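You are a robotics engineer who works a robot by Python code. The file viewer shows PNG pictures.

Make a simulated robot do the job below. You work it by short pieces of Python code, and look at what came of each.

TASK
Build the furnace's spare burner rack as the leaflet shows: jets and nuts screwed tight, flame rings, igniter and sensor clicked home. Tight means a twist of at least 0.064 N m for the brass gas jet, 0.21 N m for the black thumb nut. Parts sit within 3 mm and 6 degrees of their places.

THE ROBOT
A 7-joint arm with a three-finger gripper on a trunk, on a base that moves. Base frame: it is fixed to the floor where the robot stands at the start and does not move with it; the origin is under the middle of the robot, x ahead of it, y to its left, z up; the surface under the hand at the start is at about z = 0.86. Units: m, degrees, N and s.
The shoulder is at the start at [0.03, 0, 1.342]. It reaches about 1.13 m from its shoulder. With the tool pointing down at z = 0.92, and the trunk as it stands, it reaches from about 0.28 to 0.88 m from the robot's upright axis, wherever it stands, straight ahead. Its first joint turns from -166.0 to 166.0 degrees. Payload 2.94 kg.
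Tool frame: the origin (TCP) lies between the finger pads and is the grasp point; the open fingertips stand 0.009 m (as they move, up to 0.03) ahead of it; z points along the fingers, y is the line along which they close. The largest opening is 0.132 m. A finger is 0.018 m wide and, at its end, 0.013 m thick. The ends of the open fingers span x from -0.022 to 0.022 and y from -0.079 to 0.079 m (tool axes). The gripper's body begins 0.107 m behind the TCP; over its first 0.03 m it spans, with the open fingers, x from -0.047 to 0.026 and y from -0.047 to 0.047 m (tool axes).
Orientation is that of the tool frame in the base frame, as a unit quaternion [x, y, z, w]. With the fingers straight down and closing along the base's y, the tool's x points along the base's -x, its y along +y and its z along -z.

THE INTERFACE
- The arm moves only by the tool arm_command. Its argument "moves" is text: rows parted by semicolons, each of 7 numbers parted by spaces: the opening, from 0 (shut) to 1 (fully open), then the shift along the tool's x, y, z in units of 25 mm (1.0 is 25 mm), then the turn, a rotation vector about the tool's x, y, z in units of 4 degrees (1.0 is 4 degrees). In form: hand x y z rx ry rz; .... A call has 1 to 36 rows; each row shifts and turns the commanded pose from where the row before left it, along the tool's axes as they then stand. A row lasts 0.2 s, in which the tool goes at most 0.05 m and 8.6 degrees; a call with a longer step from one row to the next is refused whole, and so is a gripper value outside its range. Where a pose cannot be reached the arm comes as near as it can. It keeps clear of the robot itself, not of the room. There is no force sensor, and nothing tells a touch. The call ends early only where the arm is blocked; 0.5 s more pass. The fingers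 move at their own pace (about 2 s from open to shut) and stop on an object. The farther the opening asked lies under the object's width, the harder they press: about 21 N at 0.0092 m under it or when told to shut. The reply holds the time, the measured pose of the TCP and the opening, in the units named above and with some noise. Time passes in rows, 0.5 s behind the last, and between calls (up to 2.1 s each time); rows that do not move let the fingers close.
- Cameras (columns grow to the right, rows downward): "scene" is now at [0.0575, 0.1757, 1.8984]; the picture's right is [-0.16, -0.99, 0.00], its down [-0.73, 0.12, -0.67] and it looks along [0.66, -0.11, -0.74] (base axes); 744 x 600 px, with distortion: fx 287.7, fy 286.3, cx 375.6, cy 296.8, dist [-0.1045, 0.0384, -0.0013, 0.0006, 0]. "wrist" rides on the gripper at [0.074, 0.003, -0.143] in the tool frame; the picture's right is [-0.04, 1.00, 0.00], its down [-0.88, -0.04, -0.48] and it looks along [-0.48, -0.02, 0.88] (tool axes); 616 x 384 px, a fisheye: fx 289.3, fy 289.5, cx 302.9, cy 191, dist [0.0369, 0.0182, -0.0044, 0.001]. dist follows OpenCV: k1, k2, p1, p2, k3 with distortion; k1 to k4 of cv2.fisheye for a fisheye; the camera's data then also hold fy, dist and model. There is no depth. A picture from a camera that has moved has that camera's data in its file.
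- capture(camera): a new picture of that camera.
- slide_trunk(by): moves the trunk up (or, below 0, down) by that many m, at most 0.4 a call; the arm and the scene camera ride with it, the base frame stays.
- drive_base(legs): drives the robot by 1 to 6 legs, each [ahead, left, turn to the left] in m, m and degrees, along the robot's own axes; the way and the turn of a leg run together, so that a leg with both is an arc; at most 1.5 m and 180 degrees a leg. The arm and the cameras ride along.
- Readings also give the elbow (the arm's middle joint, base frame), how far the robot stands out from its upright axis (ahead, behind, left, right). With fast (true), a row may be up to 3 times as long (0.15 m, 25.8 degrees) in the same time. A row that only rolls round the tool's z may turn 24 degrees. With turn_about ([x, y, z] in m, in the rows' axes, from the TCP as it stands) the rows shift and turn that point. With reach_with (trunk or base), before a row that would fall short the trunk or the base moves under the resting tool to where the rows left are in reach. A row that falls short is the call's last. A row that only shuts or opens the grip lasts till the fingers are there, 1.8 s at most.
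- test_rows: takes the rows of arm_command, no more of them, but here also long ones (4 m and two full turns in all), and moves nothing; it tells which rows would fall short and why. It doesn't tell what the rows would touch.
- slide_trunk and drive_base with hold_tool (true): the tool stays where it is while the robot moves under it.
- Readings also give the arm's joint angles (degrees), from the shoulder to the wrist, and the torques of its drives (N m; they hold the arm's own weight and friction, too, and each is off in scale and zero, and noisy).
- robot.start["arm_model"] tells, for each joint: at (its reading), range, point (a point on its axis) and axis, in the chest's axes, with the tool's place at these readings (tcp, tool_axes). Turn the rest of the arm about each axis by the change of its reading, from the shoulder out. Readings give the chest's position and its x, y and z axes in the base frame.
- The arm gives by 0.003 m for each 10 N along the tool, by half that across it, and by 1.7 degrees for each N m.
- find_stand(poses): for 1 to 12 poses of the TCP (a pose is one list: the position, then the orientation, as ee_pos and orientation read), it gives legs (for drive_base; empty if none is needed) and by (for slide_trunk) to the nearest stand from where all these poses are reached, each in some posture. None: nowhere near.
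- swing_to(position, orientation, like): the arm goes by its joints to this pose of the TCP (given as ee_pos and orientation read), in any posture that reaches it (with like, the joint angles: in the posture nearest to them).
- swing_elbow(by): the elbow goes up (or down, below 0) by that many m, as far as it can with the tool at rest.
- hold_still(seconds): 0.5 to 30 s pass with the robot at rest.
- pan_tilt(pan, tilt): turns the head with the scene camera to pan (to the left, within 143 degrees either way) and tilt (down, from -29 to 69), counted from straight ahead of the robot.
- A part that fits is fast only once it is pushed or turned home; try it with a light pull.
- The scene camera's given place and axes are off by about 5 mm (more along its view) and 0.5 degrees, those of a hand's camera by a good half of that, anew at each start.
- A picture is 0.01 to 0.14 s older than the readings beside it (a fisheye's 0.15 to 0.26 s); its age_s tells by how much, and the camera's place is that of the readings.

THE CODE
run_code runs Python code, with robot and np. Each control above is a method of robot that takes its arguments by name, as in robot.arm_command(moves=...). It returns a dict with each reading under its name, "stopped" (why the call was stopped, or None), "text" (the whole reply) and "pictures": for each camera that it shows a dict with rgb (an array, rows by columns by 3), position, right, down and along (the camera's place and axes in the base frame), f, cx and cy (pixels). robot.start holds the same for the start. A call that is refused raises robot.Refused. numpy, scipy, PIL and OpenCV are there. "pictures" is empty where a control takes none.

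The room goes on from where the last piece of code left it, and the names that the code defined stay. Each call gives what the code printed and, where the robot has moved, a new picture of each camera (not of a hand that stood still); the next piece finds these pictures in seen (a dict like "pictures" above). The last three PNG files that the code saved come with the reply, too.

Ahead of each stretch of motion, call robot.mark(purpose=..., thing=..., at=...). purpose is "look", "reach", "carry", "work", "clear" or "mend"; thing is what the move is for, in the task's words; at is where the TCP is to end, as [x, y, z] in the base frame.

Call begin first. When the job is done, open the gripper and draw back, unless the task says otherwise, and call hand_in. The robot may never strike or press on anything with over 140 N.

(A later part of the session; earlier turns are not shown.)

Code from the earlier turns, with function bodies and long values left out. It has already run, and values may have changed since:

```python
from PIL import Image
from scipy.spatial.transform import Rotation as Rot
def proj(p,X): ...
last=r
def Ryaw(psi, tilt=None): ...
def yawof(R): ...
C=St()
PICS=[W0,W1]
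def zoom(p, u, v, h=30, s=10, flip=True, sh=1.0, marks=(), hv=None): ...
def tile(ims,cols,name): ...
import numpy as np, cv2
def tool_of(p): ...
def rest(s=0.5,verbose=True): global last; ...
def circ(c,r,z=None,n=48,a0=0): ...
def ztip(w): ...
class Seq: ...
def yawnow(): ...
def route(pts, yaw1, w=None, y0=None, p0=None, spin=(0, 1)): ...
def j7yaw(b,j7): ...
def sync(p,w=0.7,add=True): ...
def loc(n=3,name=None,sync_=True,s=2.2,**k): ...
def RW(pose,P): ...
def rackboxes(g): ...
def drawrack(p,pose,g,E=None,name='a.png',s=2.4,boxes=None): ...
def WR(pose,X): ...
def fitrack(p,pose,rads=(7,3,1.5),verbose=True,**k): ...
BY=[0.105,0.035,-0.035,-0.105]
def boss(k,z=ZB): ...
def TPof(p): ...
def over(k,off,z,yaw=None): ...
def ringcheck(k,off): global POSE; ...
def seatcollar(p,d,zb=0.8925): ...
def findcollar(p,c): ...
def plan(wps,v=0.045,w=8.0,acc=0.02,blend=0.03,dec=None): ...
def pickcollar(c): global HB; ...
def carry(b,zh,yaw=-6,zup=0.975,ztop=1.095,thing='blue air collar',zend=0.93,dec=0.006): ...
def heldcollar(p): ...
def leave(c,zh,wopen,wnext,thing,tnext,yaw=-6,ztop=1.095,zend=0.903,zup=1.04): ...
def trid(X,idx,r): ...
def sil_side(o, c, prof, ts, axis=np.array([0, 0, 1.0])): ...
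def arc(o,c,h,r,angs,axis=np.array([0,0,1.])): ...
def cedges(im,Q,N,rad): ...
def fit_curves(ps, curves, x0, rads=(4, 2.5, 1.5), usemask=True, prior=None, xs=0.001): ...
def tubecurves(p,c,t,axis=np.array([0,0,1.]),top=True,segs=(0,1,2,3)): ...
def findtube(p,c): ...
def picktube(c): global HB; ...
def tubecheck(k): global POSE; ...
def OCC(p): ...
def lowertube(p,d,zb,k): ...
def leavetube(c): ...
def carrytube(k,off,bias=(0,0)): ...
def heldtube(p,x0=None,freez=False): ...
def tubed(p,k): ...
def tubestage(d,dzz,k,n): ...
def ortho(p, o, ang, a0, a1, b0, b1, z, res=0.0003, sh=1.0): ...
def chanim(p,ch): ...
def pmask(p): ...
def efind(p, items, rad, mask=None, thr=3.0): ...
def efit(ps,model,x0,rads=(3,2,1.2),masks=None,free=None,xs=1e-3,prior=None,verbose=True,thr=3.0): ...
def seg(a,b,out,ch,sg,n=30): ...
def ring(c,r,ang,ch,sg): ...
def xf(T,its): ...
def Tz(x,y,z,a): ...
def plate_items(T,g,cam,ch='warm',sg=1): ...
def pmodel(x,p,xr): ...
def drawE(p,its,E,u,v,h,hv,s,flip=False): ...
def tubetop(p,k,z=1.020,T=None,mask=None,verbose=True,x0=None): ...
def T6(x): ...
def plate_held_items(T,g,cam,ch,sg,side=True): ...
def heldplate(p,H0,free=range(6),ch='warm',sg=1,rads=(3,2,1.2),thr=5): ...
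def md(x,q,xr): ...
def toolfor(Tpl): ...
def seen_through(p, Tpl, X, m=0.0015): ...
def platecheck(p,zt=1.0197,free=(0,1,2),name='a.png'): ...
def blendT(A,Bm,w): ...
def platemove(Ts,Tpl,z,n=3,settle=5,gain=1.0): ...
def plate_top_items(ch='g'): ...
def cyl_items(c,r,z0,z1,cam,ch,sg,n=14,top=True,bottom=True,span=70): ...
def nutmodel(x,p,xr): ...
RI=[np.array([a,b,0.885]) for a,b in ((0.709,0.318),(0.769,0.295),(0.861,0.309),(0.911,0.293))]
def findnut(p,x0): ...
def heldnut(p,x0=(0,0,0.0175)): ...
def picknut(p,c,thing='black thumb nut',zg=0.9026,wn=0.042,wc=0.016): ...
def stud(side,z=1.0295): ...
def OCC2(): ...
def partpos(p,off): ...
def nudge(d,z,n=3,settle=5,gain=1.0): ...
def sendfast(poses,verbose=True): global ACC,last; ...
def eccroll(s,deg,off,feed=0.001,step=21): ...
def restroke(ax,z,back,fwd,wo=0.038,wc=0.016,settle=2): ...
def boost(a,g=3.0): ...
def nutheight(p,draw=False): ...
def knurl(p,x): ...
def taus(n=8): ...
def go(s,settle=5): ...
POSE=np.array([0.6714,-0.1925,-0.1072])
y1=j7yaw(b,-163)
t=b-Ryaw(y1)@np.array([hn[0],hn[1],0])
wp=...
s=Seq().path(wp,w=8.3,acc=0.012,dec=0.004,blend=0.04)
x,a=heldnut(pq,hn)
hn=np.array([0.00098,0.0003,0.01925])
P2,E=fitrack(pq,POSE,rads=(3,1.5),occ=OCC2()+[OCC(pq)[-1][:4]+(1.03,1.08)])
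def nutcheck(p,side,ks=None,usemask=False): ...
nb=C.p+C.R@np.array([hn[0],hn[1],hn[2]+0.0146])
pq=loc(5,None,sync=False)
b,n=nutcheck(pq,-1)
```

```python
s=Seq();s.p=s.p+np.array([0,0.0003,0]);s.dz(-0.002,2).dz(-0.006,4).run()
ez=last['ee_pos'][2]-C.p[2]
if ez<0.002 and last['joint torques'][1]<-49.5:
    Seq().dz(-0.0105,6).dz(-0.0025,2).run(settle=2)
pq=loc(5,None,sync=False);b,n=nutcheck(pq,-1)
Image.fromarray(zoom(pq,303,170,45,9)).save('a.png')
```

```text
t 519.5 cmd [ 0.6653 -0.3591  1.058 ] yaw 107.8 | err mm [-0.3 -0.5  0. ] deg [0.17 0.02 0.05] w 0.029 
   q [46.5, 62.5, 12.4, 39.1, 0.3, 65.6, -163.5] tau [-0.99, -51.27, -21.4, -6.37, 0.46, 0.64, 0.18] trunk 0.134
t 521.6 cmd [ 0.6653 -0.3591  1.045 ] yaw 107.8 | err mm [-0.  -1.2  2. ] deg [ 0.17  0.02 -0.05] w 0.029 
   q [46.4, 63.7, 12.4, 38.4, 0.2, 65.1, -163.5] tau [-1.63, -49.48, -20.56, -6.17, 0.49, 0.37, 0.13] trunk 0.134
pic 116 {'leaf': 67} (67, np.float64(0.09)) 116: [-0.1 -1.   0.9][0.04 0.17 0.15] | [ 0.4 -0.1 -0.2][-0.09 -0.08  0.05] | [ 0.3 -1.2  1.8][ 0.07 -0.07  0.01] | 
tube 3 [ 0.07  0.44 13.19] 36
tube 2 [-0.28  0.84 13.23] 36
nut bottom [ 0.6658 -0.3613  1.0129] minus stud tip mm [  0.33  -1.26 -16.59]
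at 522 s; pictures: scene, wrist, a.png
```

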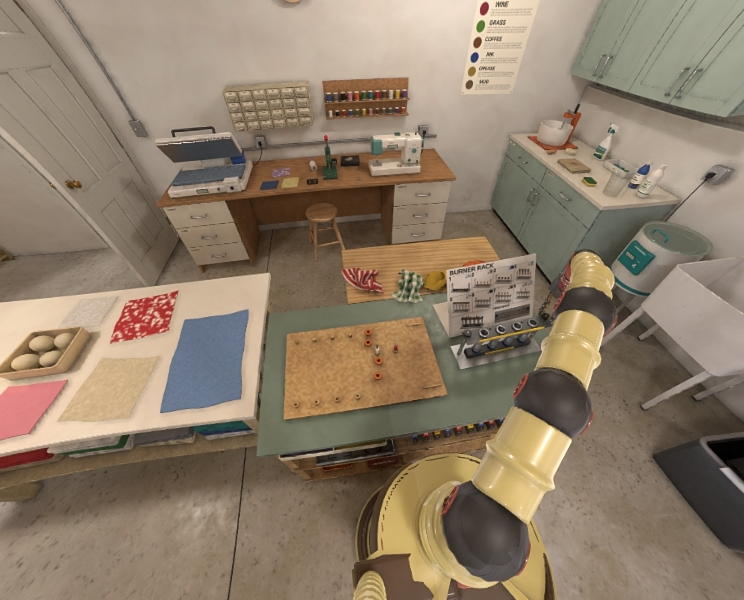

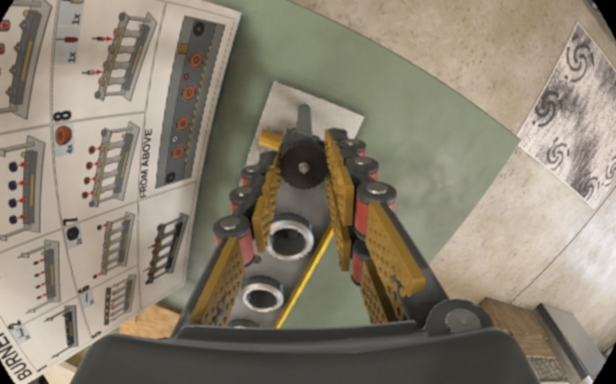

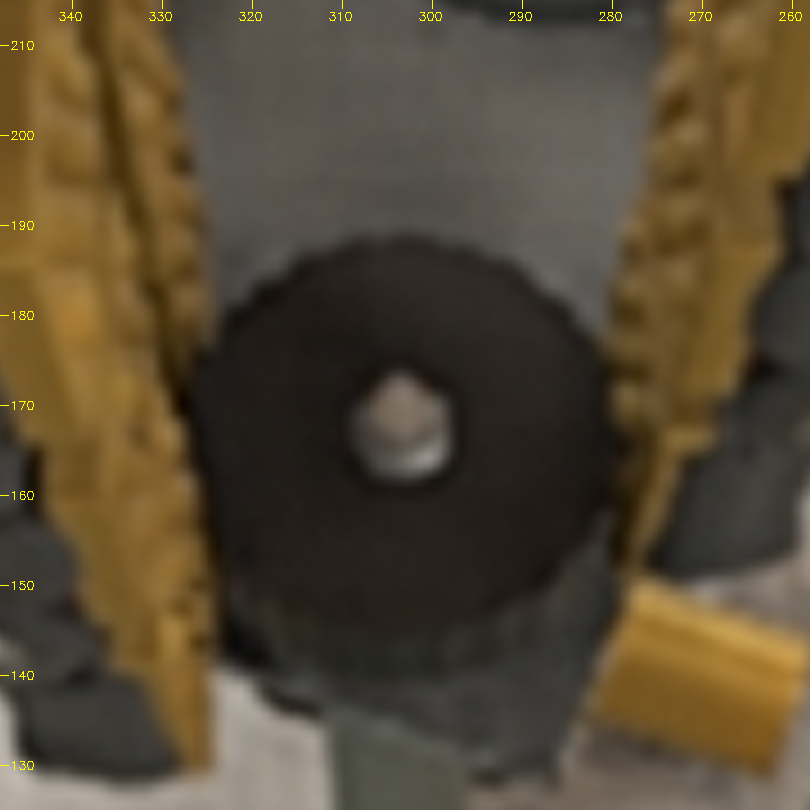

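```python
robot.mark(purpose='work',thing='black thumb nut',at=[0.6651,-0.3607,1.043])
AX=np.array([0.6651,-0.3607])
s=Seq();s.p=s.p+np.array([-0.0002,-0.0005,0]);s.add();eccroll(s,330,hn,feed=0.0006);sendfast(s.ps)
ims=[]
for z in (1.0452,1.0443,1.0434):
    restroke(AX,z,330,330,wc=0.012,settle=2 if z<1.044 else 0)
pq=loc(5,None,sync=False);print(nutheight(pq))
P2,E=fitrack(pq,POSE,rads=(3,1.5),occ=OCC2()+[OCC(pq)[-1][:4]+(1.0,1.08)])
Image.fromarray(boost(zoom(pq,303,165,30,12),2.0)).save('a.png')
```

```text
t 525.7 cmd [ 0.6646 -0.3598  1.0444] yaw 137.8 | err mm [ 0.1 -1.   2. ] deg [-0.17 -0.15 -0.08] w 0.029 
   q [46.6, 63.7, 11.7, 39.8, 0.3, 64.2, 166.3] tau [0.9, -50.76, -21.42, -6.31, -0.2, 0.13, 0.04] trunk 0.134
t 535.1 cmd [ 0.6651 -0.3607  1.0452] yaw 137.8 | err mm [ 0.1 -0.6 -2. ] deg [-0.13 -0.05  0.14] w 0.0287 
   q [46.5, 64.2, 10.8, 40.2, 0.2, 64.3, 166.3] tau [3.01, -54.61, -23.4, -7.26, -0.48, 0.71, 0.25] trunk 0.134
t 544.9 cmd [ 0.6651 -0.3607  1.0443] yaw 137.8 | err mm [-1.4  0.5 -1.5] deg [-0.23 -0.01  0.14] w 0.0295 
   q [46.6, 63.9, 10.7, 40.9, 0.2, 63.8, 166.2] tau [2.07, -57.06, -24.18, -8.61, -0.44, 0.1, 0.17] trunk 0.134
t 555.0 cmd [ 0.6651 -0.3607  1.0434] yaw 137.8 | err mm [-0.5 -0.4 -0.6] deg [0.21 0.19 0.03] w 0.0295 
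   q [46.5, 65.4, 9.8, 39.8, 0.1, 65.1, 166.5] tau [2.4, -58.6, -26.53, -9.35, -0.37, -1.3, 0.19] trunk 0.134
pic 117 {'board': 12, 'leaf': 50} (62, np.float64(0.11)) 117: [ 1.5 -1.6  1.8][-0.21 -0.15  0.4 ] | [0.9 0.4 0.2][-0.18 -0.14  0.18] | [ 0.4 -0.  -0.4][0.03 0.05 0.21] | 
(array([ 0.00035862, -0.00016002]), array([302.68860925, 168.40472947]), np.float64(176.01632540300488), np.float64(7.61159593192852))
rack [ 0.6716 -0.1928 -0.105 ] deg -6.02 shift mm [ 0.19 -0.28] ddeg 0.12 med 0.06 238
at 555 s; pictures: scene, wrist, a.png
```

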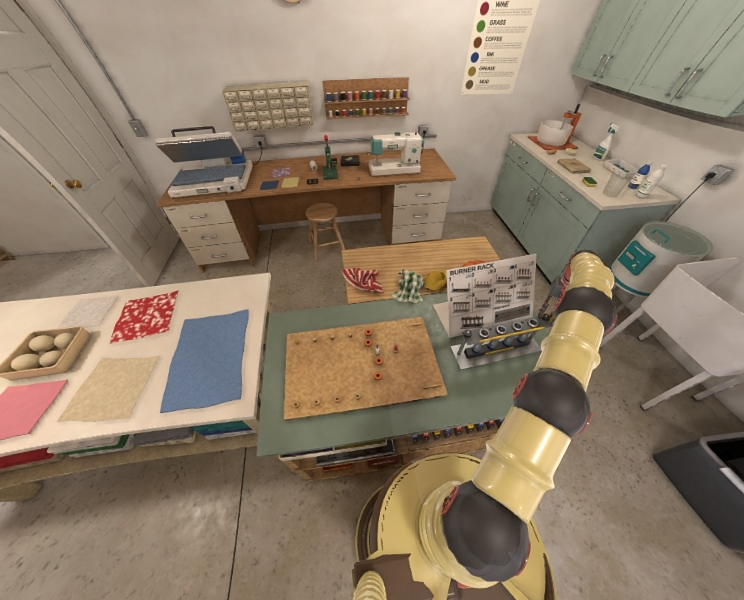

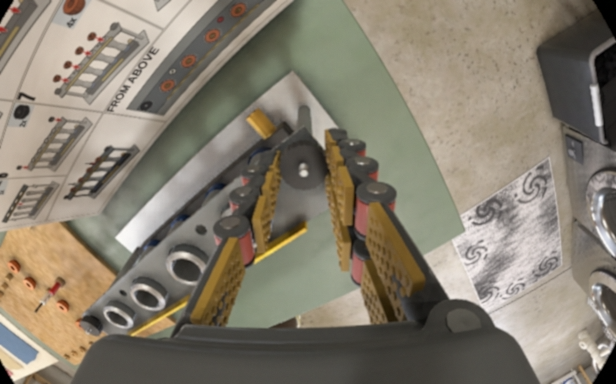

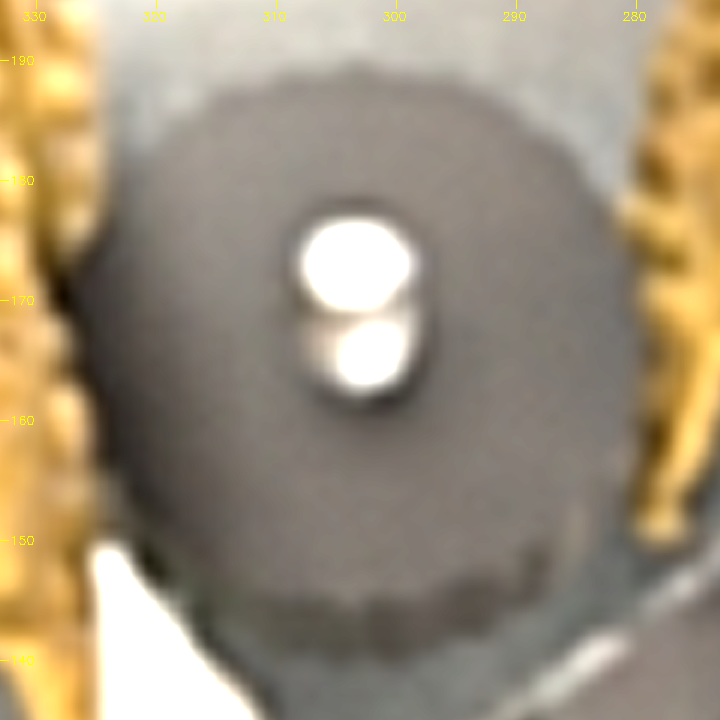

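```python
restroke(AX,1.0426,330,180,wc=0.0,settle=0)
rest(0.5)
pE=loc(8,None,sync=False)
s=Seq()
for a in (9,13.5):
    s.R=s.R@Rot.from_euler('z',a,degrees=True).as_matrix();s.add()
s.run();rest(0.5)
pF=loc(8,None,sync=False)
for p in (pE,pF):
    x_=nutheight(p)[0];x_[1]=0.0004;an,v=knurl(p,x_);w=np.hanning(len(an));y=yawof(tool_of(p)[1]);z=(v*w*np.exp(-1j*24*np.radians(an))).sum()
    print(round(y,2),(x_*1e3).round(2),round(float(abs(z)),2),round(np.degrees(np.angle(z))),'world phase deg %.1f'%(((np.degrees(np.angle(z))/24+y))%15),'d',round(nutheight(p)[3],2))
tile([boost(zoom(p,303,162,28,15,hv=26),2.2) for p in (pE,pF)],2,'a.png')
```

```text
t 562.9 cmd [ 0.6651 -0.3607  1.0426] yaw -72.2 | err mm [-1.1 -0.3  0.3] deg [ 0.12 -0.24  0.46] w 0.0295 
   q [46.7, 64.6, 10.3, 40.5, 0.5, 64.3, 15.7] tau [3.99, -56.11, -24.52, -8.18, -0.52, 0.4, 0.36] trunk 0.134
t 563.4 cmd [ 0.6651 -0.3607  1.0426] yaw -72.2 | err mm [-1.1 -0.3  0.3] deg [ 0.12 -0.24  0.3 ] w 0.0295 
   q [46.7, 64.6, 10.3, 40.5, 0.6, 64.2, 15.8] tau [4.16, -56.14, -24.01, -8.48, -0.61, -0.21, 0.4] trunk 0.134
pic 118 {'leaf': 29} (29, np.float64(0.16)) 118: [ 0.6 -0.   1.1][-0.08 -0.03  0.02] | [ 0.7  1.2 -1.4][-0.01 -0.03 -0.03] | [-0.4  0.9 -1.1][ 0.11 -0.27  0.27] | 
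t 564.2 cmd [ 0.6651 -0.3607  1.0426] yaw -94.7 | err mm [ 0.9 -1.6 -0.8] deg [0.24 0.05 0.27] w 0.0295 
   q [46.6, 64.9, 10.1, 40.2, 0.4, 64.6, 38.5] tau [2.78, -57.3, -24.77, -7.88, -0.32, 0.01, 0.34] trunk 0.134
t 564.7 cmd [ 0.6651 -0.3607  1.0426] yaw -94.7 | err mm [ 0.8 -1.6 -0.8] deg [0.24 0.05 0.11] w 0.0295 
   q [46.6, 64.8, 10.1, 40.3, 0.4, 64.6, 38.6] tau [1.99, -58.39, -25.53, -8.4, -0.42, -0.11, 0.3] trunk 0.134
pic 119 {'leaf': 32} (32, np.float64(0.12)) 119: [1.4 0.3 0.8][-0.01 -0.05  0.06] | [-0.2  2.6 -0.1][-0.06  0.04  0.13] | [ 0.6  1.  -0.9][0.18 0.08 0.23] | 
-71.96 [-2.03  0.4 ] 0.29 62 world phase deg 5.6 d 3.0
-94.49 [-2.04  0.4 ] 0.82 -142 world phase deg 4.6 d 2.34
at 565 s; pictures: scene, wrist, a.png
```

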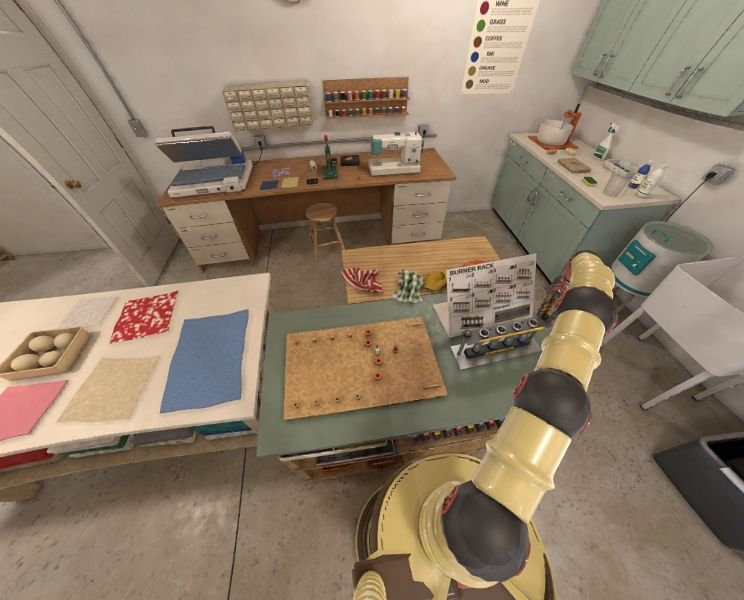

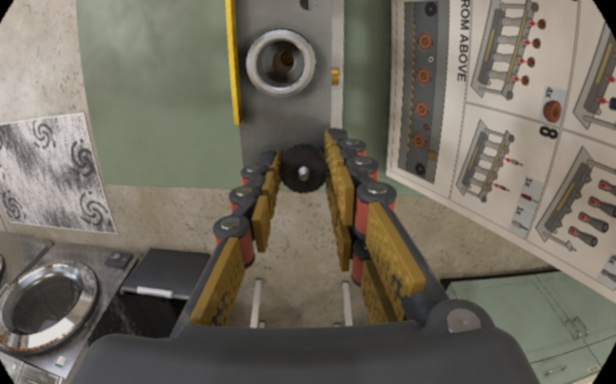

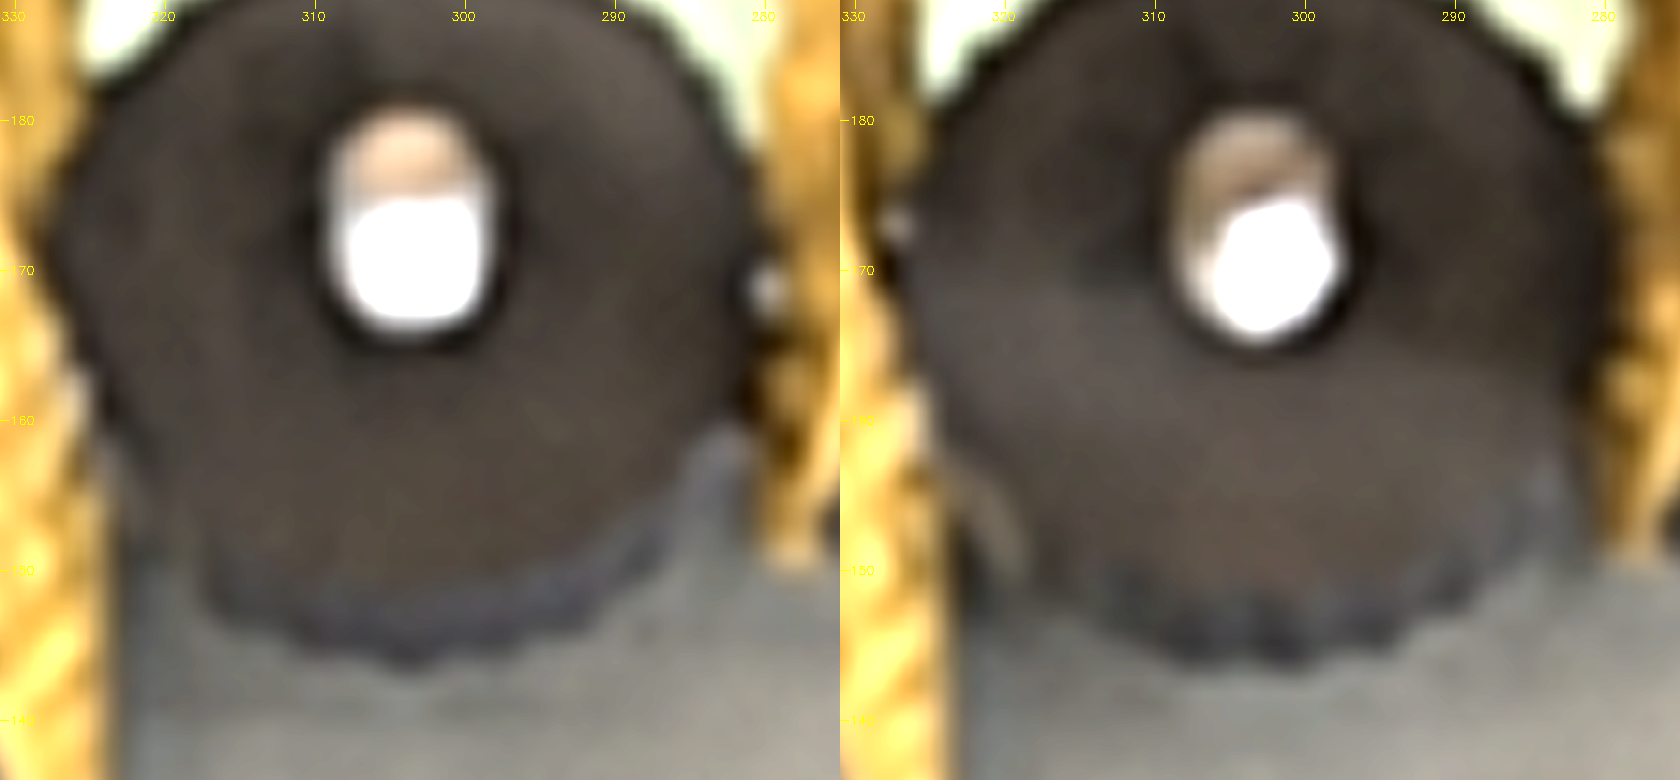

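```python
def nutv(p):
    g=chanim(p,'g');col=g[183:202,298:309].mean(1);h=0.5*(col[:3].mean()+col[-3:].mean());k=np.where(col<h)[0][-1];return 183+k+(h-col[k])/(col[k+1]-col[k])
print('start',round(nutv(pF),2),tool_of(pF)[0][2].round(4))
v0=nutv(pF)
for k in range(6):
    Seq().dz(-0.003 if k==0 else -0.002,2).run(settle=1,verbose=False)
    pq=loc(3,None,sync=False);v=nutv(pq)
    print('cmd %.4f'%C.p[2],'ee',last['ee_pos'][2],'vis %.4f'%tool_of(pq)[0][2],'slip mm %.2f'%((v-v0)/0.72),last['joint torques'],last['width'])
    if (v-v0)/0.72>1.2: break
```

```text
start 192.42 1.0417
pic 120 {'leaf': 31} (31, np.float64(0.11)) 120: [1.4 0.2 0.8][-0.05 -0.04  0.05] | [-0.1  2.5 -0.1][-0.08  0.05  0.08] | [0.7 0.9 2.1][0.16 0.09 0.19] | 
cmd 1.0396 ee 1.0418 vis 1.0417 slip mm -0.04 [1.06, -53.59, -23.83, -8.28, 0.14, -0.93, 0.21] 0.0295
pic 121 {'leaf': 31} (31, np.float64(0.1)) 121: [1.4 0.3 0.9][-0.04 -0.04  0.04] | [-0.1  2.6 -0.1][-0.1  -0.09  0.04] | [0.7 1.  4.1][0.14 0.12 0.14] | 
cmd 1.0376 ee 1.0418 vis 1.0417 slip mm -0.12 [1.54, -51.71, -23.01, -7.98, -0.42, -0.63, 0.32] 0.0295
pic 122 {'leaf': 31} (31, np.float64(0.11)) 122: [1.3 0.2 0.8][-0.02 -0.04  0.03] | [-0.2  2.5 -0.3][ 0.   -0.01  0.03] | [0.6 1.  5.9][0.08 0.04 0.14] | 
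cmd 1.0356 ee 1.0418 vis 1.0415 slip mm -0.11 [3.76, -46.48, -20.14, -5.9, -0.55, -0.58, 0.19] 0.0295
pic 123 {'leaf': 31} (31, np.float64(0.1)) 123: [0.9 0.3 1. ][-0.09  0.01  0.09] | [-0.3  2.3 -0.4][0.09 0.04 0.09] | [0.4 0.8 7.7][ 0.07 -0.15  0.2 ] | 
cmd 1.0336 ee 1.0417 vis 1.0413 slip mm -0.04 [3.93, -45.27, -19.25, -5.99, -0.62, -0.84, 0.26] 0.0295
pic 124 {'leaf': 31} (31, np.float64(0.11)) 124: [0.9 0.3 1.1][-0.11 -0.    0.13] | [-0.4  2.4 -0.3][-0.   -0.04  0.09] | [0.4 0.8 9.8][ 0.07 -0.15  0.2 ] | 
cmd 1.0316 ee 1.0417 vis 1.0414 slip mm -0.04 [2.87, -41.94, -17.82, -4.33, -0.54, -1.35, 0.2] 0.0295
pic 125 {'leaf': 32} (32, np.float64(0.12)) 125: [0.9 0.4 1.1][-0.09  0.01  0.11] | [-0.4  2.5 -0.3][ 0.01 -0.   -0.  ] | [ 0.4  0.8 11.6][ 0.08 -0.11  0.11] | 
cmd 1.0296 ee 1.0415 vis 1.0412 slip mm -0.02 [1.86, -37.55, -15.74, -4.87, -0.34, -2.17, 0.23] 0.0285
at 569 s; pictures: scene, wrist
```

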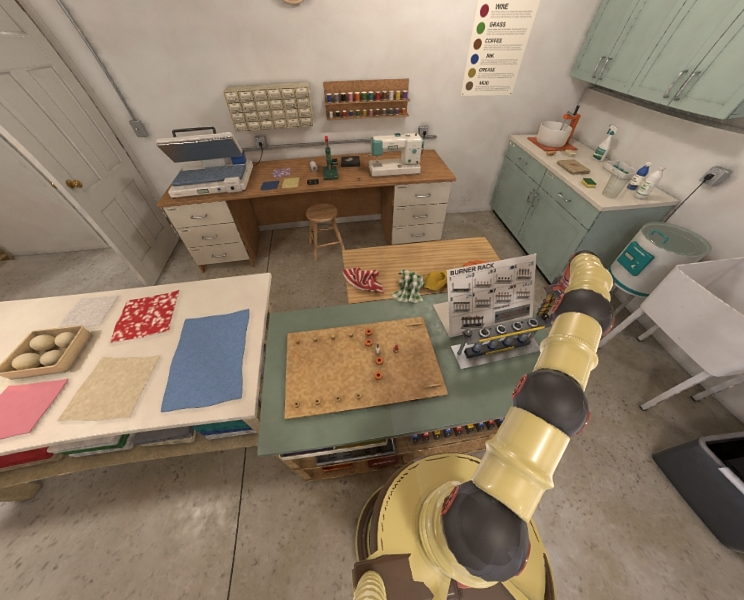

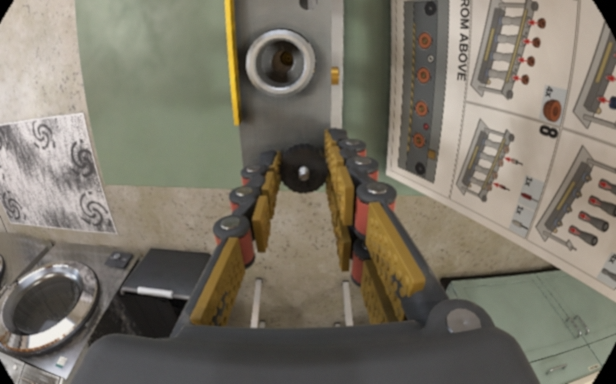

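```python
def ringmodel(x,p,xr):
    T=Tz(x[0],x[1],0,0);cam=p['position']-[xr[0],xr[1],0]
    its=cyl_items((0,0),xr[3],x[4],x[2],cam,'rg',-1)
    for it in its:
        for j in range(3): it[j]=it[j].copy();it[j][:,:2]*=x[3]/xr[3]
    its.append(ring((0,0,x[2]),x[5],np.arange(0,360,20),'g',1))
    return xf(T,its)
RX=[]
for X,idx in zip(RI,([45,83,44,81,82,26,29,2],[49,48,82,81,83,45,44,2],[53,52,57,63,56,71,82,83,70],[57,63,56,71,62,70,75,76,81,82,83])):
    x,E=efit([PICS[i] for i in idx],ringmodel,[X[0],X[1],0.886,0.016,0.878,0.006],masks=[pmask(PICS[i]) for i in idx],thr=4,rads=(4,2.5,1.5));print(x.round(4));RX.append(x)
ims=[]
for k,i in ((0,82),(1,82),(1,92),(0,96),(2,96),(1,106),(2,53),(1,97)):
    p=PICS[i];x=RX[k];u=proj(p,np.array([[x[0],x[1],0.88]]))[0]
    mk=[(proj(p,np.vstack([it[0] for it in ringmodel(x,p,x)])),(0,255,255)),(proj(p,circ((x[0],x[1],0.8698),0.013,n=24)),(0,0,255))]
    ims.append(zoom(p,u[0],u[1],26,9,marks=mk))
tile(ims,4,'a.png')
```

```text
fit med 0.18 px n 452
[0.7095 0.3188 0.8859 0.0155 0.8764 0.0063]
  fit med 0.16 px n 475
[0.7688 0.2949 0.8859 0.0155 0.8766 0.0064]
  fit med 0.17 px n 537
[0.8628 0.309  0.8859 0.0153 0.8766 0.0063]
  fit med 0.13 px n 524
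[0.9122 0.2926 0.8857 0.0153 0.8772 0.0061]
at 569 s; pictures: a.png
```

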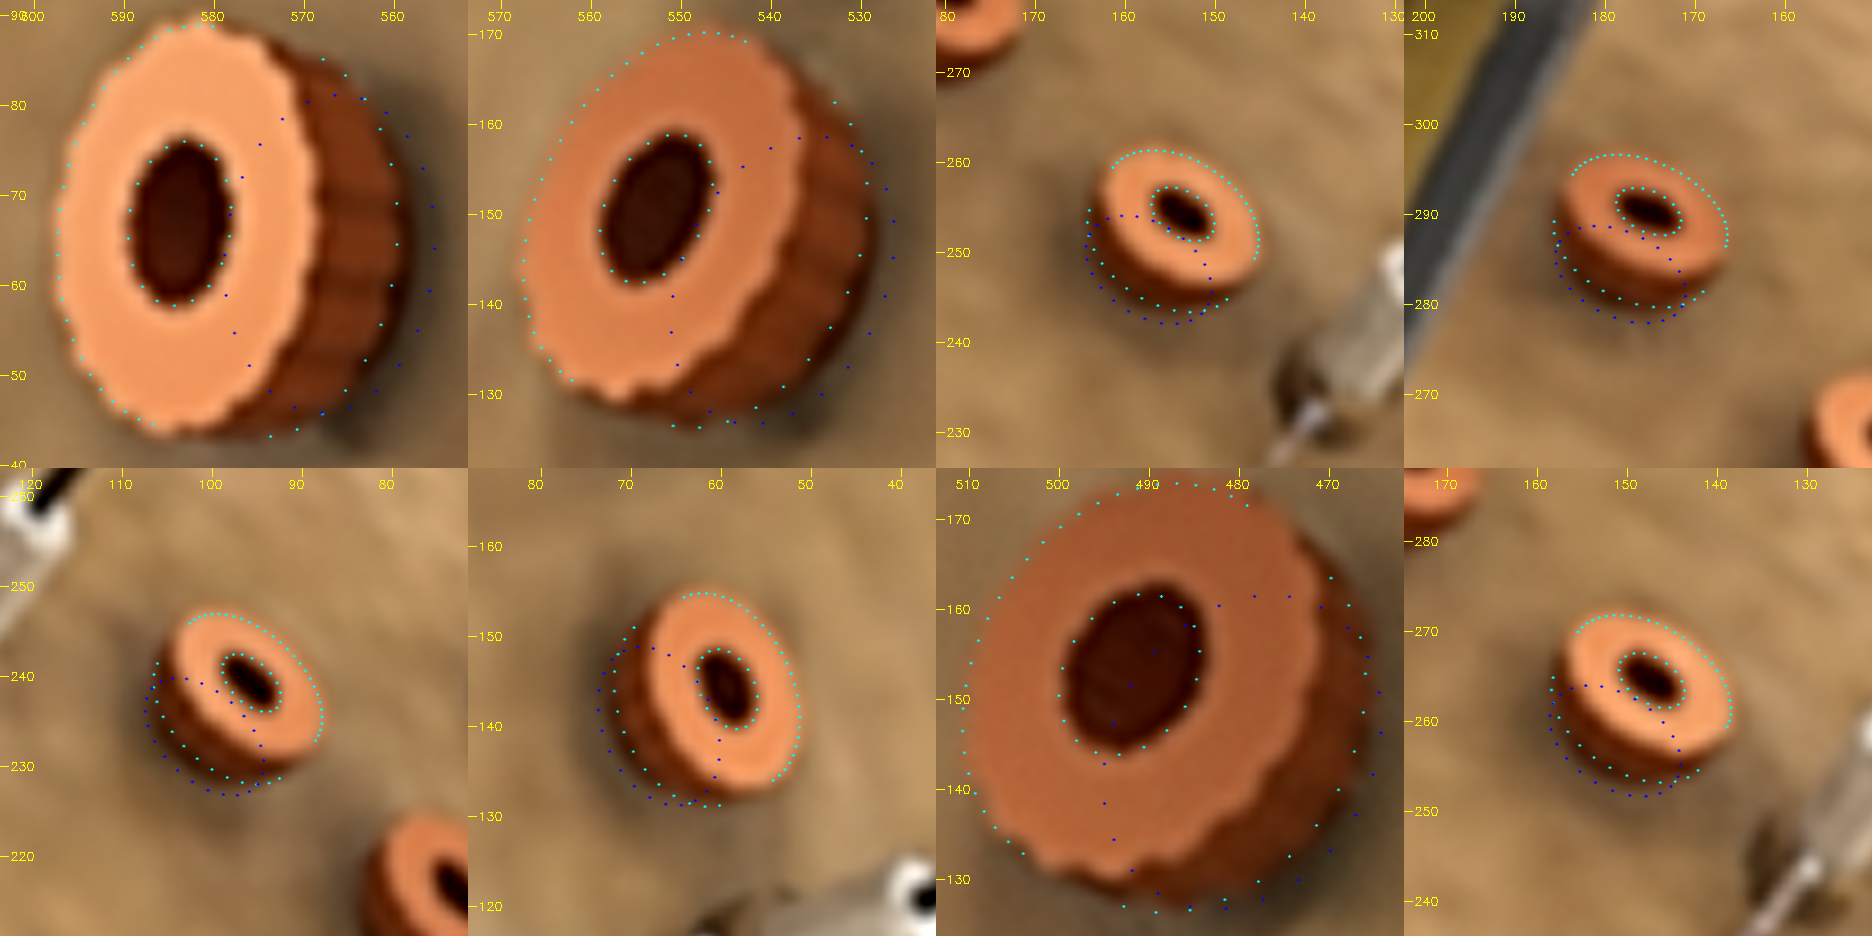

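```python
robot.mark(purpose='work',thing='black thumb nut',at=[0.6651,-0.3607,1.042])
s=Seq().dz(0.0112,3).add(1)
for a in (8,10):
    s.R=s.R@Rot.from_euler('z',a,degrees=True).as_matrix();s.add()
s.run()
b=C.p.copy();y0=yawnow();c=RX[0][:2];print(y0)
robot.mark(purpose='clear',thing='black thumb nut',at=[b[0],b[1],1.075])
s=Seq().grip(0.040)
robot.mark(purpose='reach',thing='flame ring',at=[c[0],c[1],0.909])
wp=[((b[0],b[1],1.068),y0,0.040)]+route([(b[0]+0.003,b[1]+0.05,1.088),(0.69,0.02,1.088),(c[0],c[1]-0.04,0.985),(c[0],c[1],0.930)],-6,w=0.048,y0=y0,p0=[b[0],b[1],1.068],spin=(0.02,0.9))
s.path(wp,w=8.3,acc=0.012,dec=0.007,blend=0.04);print(len(s.ps))
go(s)
pq=loc(4,None,sync=False);sync(pq,0.0,add=True)
def findring(p,x0):
    x,E=efit([p],ringmodel,x0,masks=[pmask(p)],free=[0,1],thr=4);print('ring',x[:2].round(4),((x-x0)[:2]*1e3).round(2),'tool minus ring',((tool_of(p)[0][:2]-x[:2])*1e3).round(2));return x
x=findring(pq,RX[0])
```

```text
t 570.5 cmd [ 0.6651 -0.3607  1.0408] yaw -112.7 | err mm [ 0.8 -1.5  0.6] deg [ 0.07 -0.39  0.87] w 0.0285 
   q [46.7, 64.6, 10.3, 40.5, 0.6, 64.0, 55.8] tau [5.09, -52.91, -22.45, -7.62, -0.72, 0.59, 0.19] trunk 0.134
-112.72725132417452
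23
t 577.6 cmd [0.7095 0.3188 0.93  ] yaw -6.0 | err mm [ 0.  -0.7  0.2] deg [ 0.    0.   -0.07] w 0.0477 
   q [-8.7, 28.1, 41.8, 90.6, 0.1, 19.2, 5.6] tau [0.32, -34.66, -16.55, -2.86, 0.09, 0.37, 0.17] trunk 0.134
pic 126 {'board': 54, 'leaf': 2} (56, np.float64(0.19)) 126: [0.4 0.2 2.3][-0.01 -0.02  0.15] | [-0.8  1.7 -0.1][-0.14 -0.02 -0.01] | [-0.8  1.   0.1][-0.14 -0.02 -0.08] | 
  tool [0.7087 0.3198 0.9301] resid mm [-0.7  0.8  0.1] deg [-0.14 -0.04 -0.08]
  fit med 0.27 px n 55
ring [0.7096 0.3188] [0.09 0.02] tool minus ring [-0.91  0.98]
at 578 s; pictures: scene, wrist
```

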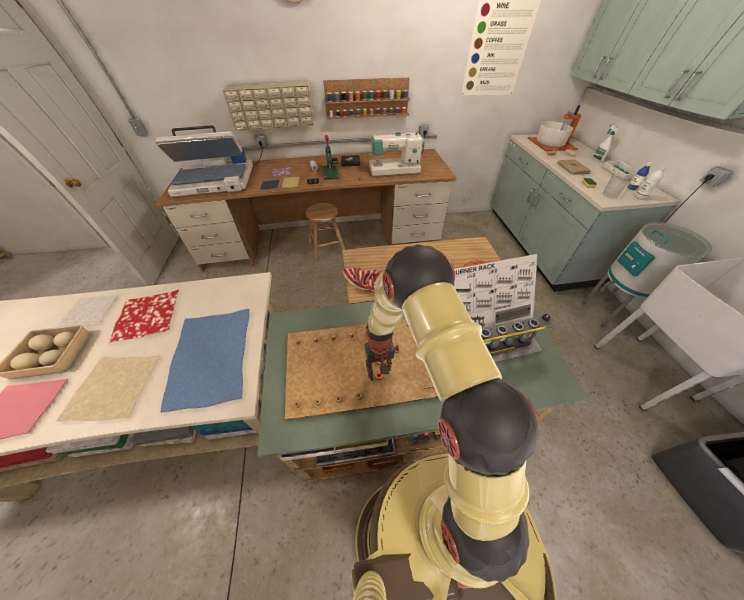

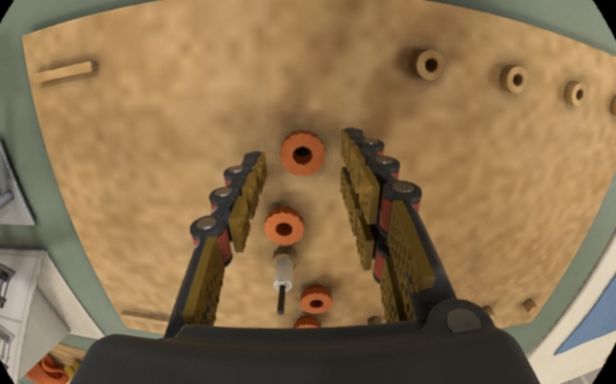

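```python
def heldring(p,x0,free=(0,1),ch='rg'):
    Tp=TPof(p);Tp['rgb']=p['rgb']
    def md(x,q,xr):
        return [tuple(ring((x[0],x[1],x[2]),0.0063,np.arange(0,360,15),'red',1)),
                tuple(ring((x[0],x[1],x[2]),0.0155,180+np.linspace(-45,45,16),ch,-1))]
    x,E=efit([Tp],md,x0,rads=(4,2,1.2),free=list(free),thr=4,verbose=False);print('held ring mm',(x*1e3).round(2))
    return x,drawE(Tp,md(x,Tp,x),E[0],303,170,45,45,9,flip=True)
def pickring(p,c,zg=0.9088):
    sync(p,0.3,add=False);y=-6
    robot.mark(purpose='reach',thing='flame ring',at=[c[0],c[1],zg])
    Seq().path([((c[0],c[1],0.919),y,0.044),((c[0],c[1],zg),y,0.044)],v=0.015,acc=0.008,dec=0.004,blend=0.004).add(1).grip(0.033).grip(0.016).run(settle=2)
    q=loc(4,None,sync=False);sync(q,0.0,add=True)
    h,a=heldring(q,(0,0,tool_of(q)[0][2]-0.8859));tile([a],1,'a.png');return q,h
pq,hr=pickring(pq,x[:2]);print(ztip(0.031))
```

```text
tool [0.7087 0.3198 0.9301] resid mm [-0.7  0.8  0.1] deg [-0.14 -0.04 -0.08]
t 580.1 cmd [0.7096 0.3188 0.9088] yaw -6.0 | err mm [ 0.3 -3.  -0.7] deg [ 0.1  -0.23 -0.07] w 0.0309 
   q [-8.4, 30.6, 42.5, 89.0, 0.5, 17.4, 4.9] tau [0.74, -35.56, -16.59, -1.98, 0.14, 0.26, 0.0] trunk 0.134
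pic 127 {'board': 48} (48, np.float64(0.2)) 127: [-1.2  0.9  1.6][-0.02 -0.02  0.06] | [-0.   1.8 -0.1][-0.12 -0.08 -0.02] | [ 0.3 -1.2 -0.8][-0.02 -0.31 -0.09] | 
  tool [0.7099 0.3176 0.908 ] resid mm [ 0.  -0.8 -0.6] deg [-0.   -0.25 -0.1 ]
held ring mm [ 0.51  0.23 22.08]
0.029741323262332676
at 580 s; pictures: scene, wrist, a.png
```

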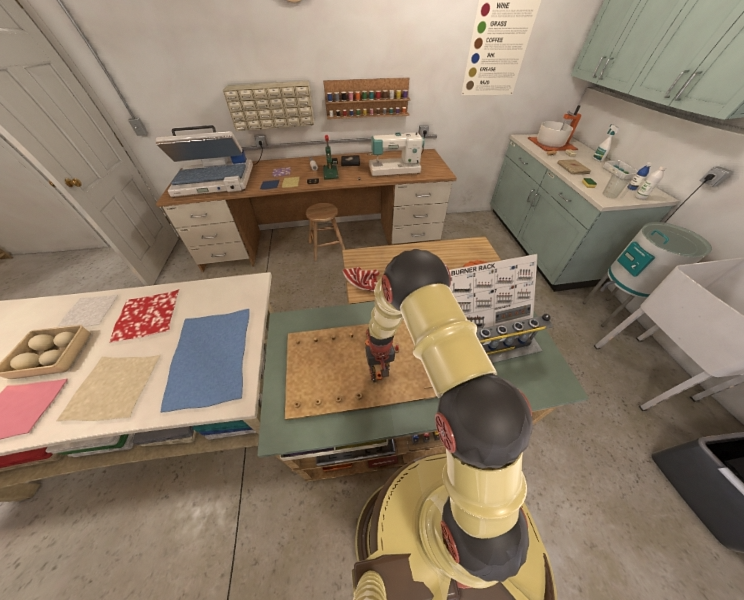

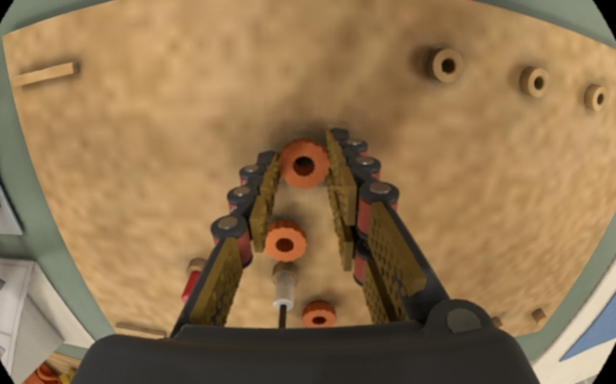

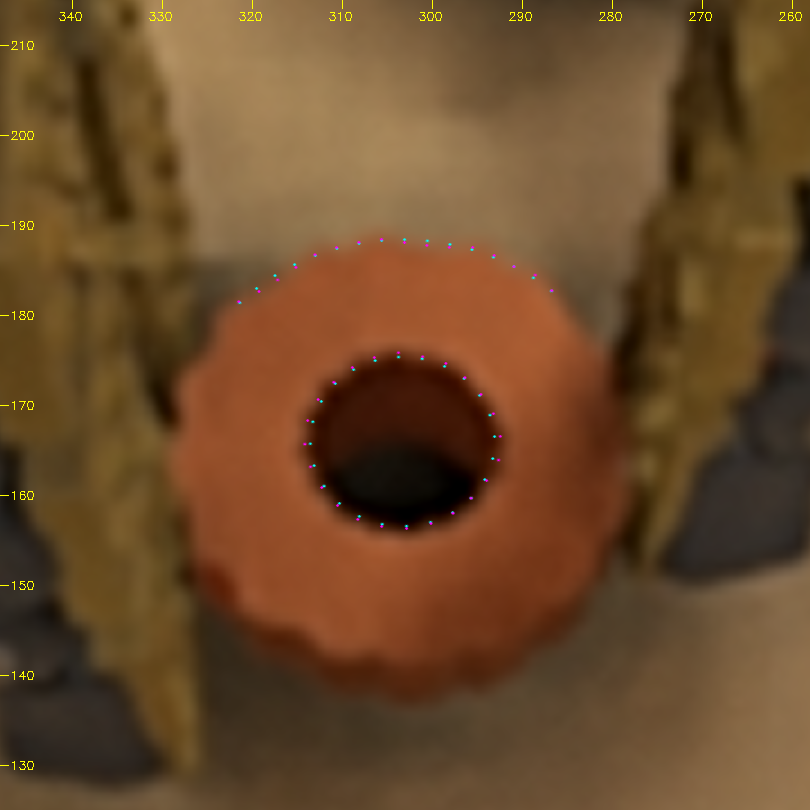

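```python
POSE=np.array([0.6716,-0.1927,-0.1062])
def tubepos(k,z=1.0194): return RW(POSE,np.array([[0,BY[k],z]]))[0]
def carryring(k,hr,gap=0.005):
    b=tubepos(k);t=b-Ryaw(-6)@np.array([hr[0],hr[1],0]);zh=b[2]+gap+hr[2]+0.016
    robot.mark(purpose='carry',thing='flame ring',at=[t[0],t[1],zh-gap-0.008])
    pts=[(C.p[0],C.p[1],0.975),(0.5*(C.p[0]+t[0])-0.01,0.09,1.09)]+([(t[0]+0.003,t[1]+0.035,1.088)] if k>0 else [(t[0]+0.003,t[1]+0.03,1.09)])+[(t[0],t[1],1.082),(t[0],t[1],zh)]
    s=Seq().path(route(pts,-6),w=8.3,acc=0.012,dec=0.004,blend=0.035);go(s,settle=6)
def ringcheck2(p,k,hr,draw='a.png'):
    # the tube's place: from the free tube tops beside it and from its own near rim
    Tr=Tz(POSE[0],POSE[1],0,POSE[2]);d=[]
    for j in range(4):
        if j!=k and j not in RINGED and abs(j-k)<=2: 
            try: d.append(tubetop(p,j,1.0194,mask=pmask(p))[:2])
            except Exception as e: print('tube',j,'hidden')
    P2,E=fitrack(p,POSE,rads=(3,1.5),occ=OCC2()+[OCC(p)[-1][:4]+(1.0,1.08)])
    b0=tubepos(k);b1=RW(P2,np.array([[0,BY[k],1.0194]]))[0];print('tube from base fit',((b1-b0)*1e3).round(2))
    n=partpos(p,[hr[0],hr[1],hr[2]+0.016]);print('ring bottom',n.round(4),'minus tube mm',((n-b0)*1e3).round(2),'belief',((C.p+C.R@np.array([hr[0],hr[1],hr[2]+0.016])-b0)*1e3).round(2))
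    u=proj(p,b0[None])[0];Tp=TPof(p)
    mk=[(proj(p,circ(b0,0.0133)),(0,255,255)),(proj(p,circ(b0-[0,0,0.003],0.0188)),(0,255,0)),(proj(Tp,circ((hr[0],hr[1],hr[2]),0.0063)),(0,0,255))]
    if draw: Image.fromarray(zoom(p,303,160,50,9,marks=mk)).save(draw)
    return b0,b1,n
RINGED=[]
carryring(3,hr)
pq=loc(5,None,sync=False);sync(pq,0.0,add=True);hr2,a=heldring(pq,hr)
b0,b1,n=ringcheck2(pq,3,hr)
```

```text
t 586.9 cmd [ 0.6609 -0.2974  1.0625] yaw -6.0 | err mm [-2.8 -0.2 -0.8] deg [ 0.22 -0.13  0.04] w 0.0309 
   q [44.3, 50.7, 18.4, 54.0, 0.5, 56.7, -47.7] tau [0.98, -48.87, -22.64, -6.68, 0.21, 0.31, 0.06] trunk 0.134
pic 128 {'board': 14, 'leaf': 13} (27, np.float64(0.15)) 128: [-0.3 -1.3  1. ][ 0.04 -0.01  0.05] | [ 0.4 -0.3 -0.9][-0.09 -0.13 -0.12] | [-2.5 -0.5 -1.6][ 0.14 -0.26 -0.08] | 
  tool [ 0.6585 -0.2979  1.0608] resid mm [-1.6 -0.5 -1. ] deg [ 0.1  -0.22 -0.03]
held ring mm [ 0.51  0.24 22.08]
tube 1 [-0.29  0.6  13.17] 36
tube 2 [-0.2   0.9  13.28] 32
rack [ 0.6713 -0.1928 -0.1071] deg -6.14 shift mm [-0.3  -0.11] ddeg -0.05 med 0.16 232
tube from base fit [-0.39 -0.1   0.  ]
ring bottom [ 0.6581 -0.2975  1.0228] minus tube mm [-2.32 -0.43  3.36] belief [-0.82 -0.02  4.38]
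at 587 s; pictures: scene, wrist, a.png
```

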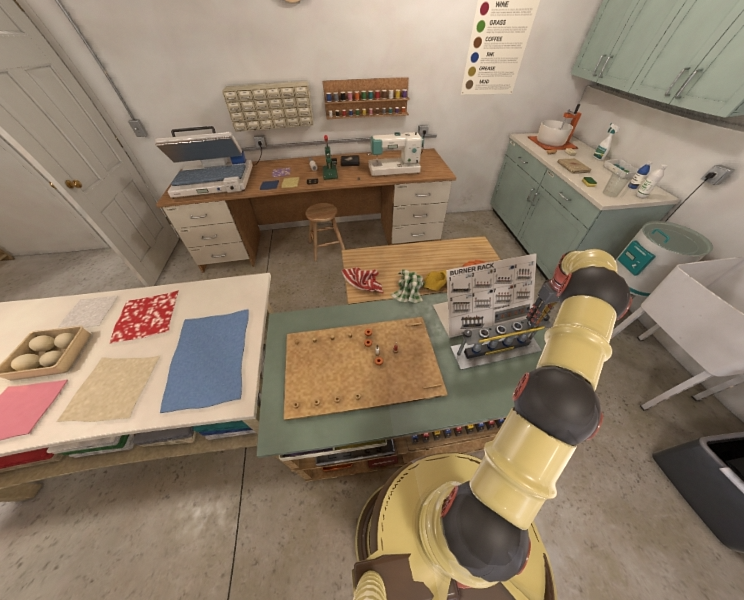

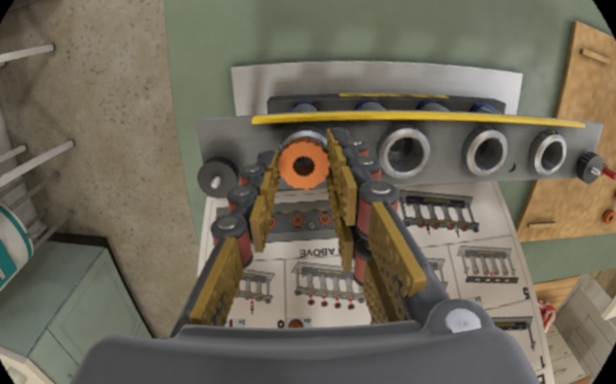

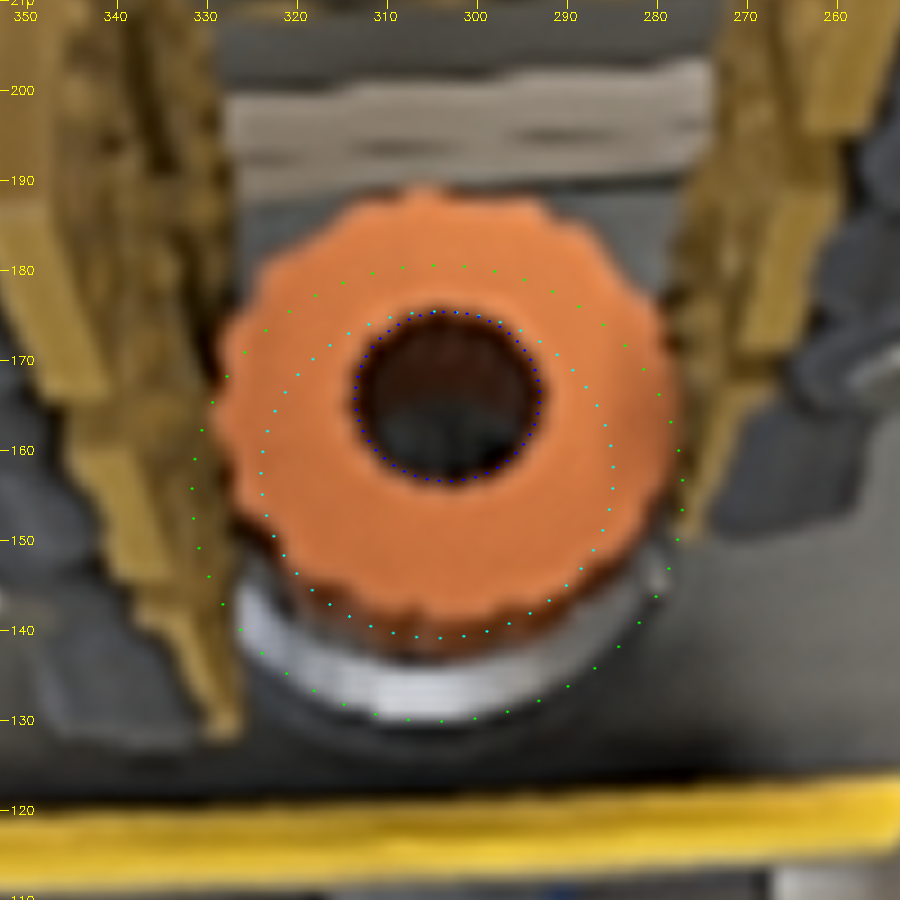

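```python
def ringstate(k,hr,n=4):
    q=loc(n,None,sync=False);nb=partpos(q,[hr[0],hr[1],hr[2]]);b0=tubepos(k);h,a=heldring(q,hr)
    print('  ring top %.4f'%nb[2],'off',((nb-b0)[:2]*1e3).round(2),'in-hand x change %.2f'%((h[0]-hr[0])*1e3),'tau',last['joint torques'][:6]);return q
s=Seq();s.p=s.p+np.array([0.0013,0.0006,-0.001]);s.add(2).dz(-0.008,6).run(settle=2)
pq=ringstate(3,hr)
Image.fromarray(zoom(pq,303,160,50,9)).save('a.png')
```

```text
t 589.0 cmd [ 0.6614 -0.2968  1.0529] yaw -6.1 | err mm [ 0.3 -1.7  0.5] deg [ 0.18 -0.09 -0.02] w 0.0309 
   q [44.2, 51.6, 18.3, 53.3, 0.5, 56.4, -47.5] tau [1.05, -49.09, -21.5, -6.69, 0.06, 0.27, 0.17] trunk 0.134
pic 129 {'board': 11, 'leaf': 15} (26, np.float64(0.12)) 129: [-0.6  1.1  0.9][-0.03  0.03  0.02] | [ 0.1  1.7 -0.4][-0.09 -0.12 -0.  ] | [0.4 0.  0.2][ 0.09 -0.21 -0.02] | 
held ring mm [ 0.5   0.24 22.08]
  ring top 1.0310 off [0.95 0.65] in-hand x change -0.01 tau [1.05, -49.09, -21.5, -6.69, 0.06, 0.27]
at 589 s; pictures: scene, wrist, a.png
```

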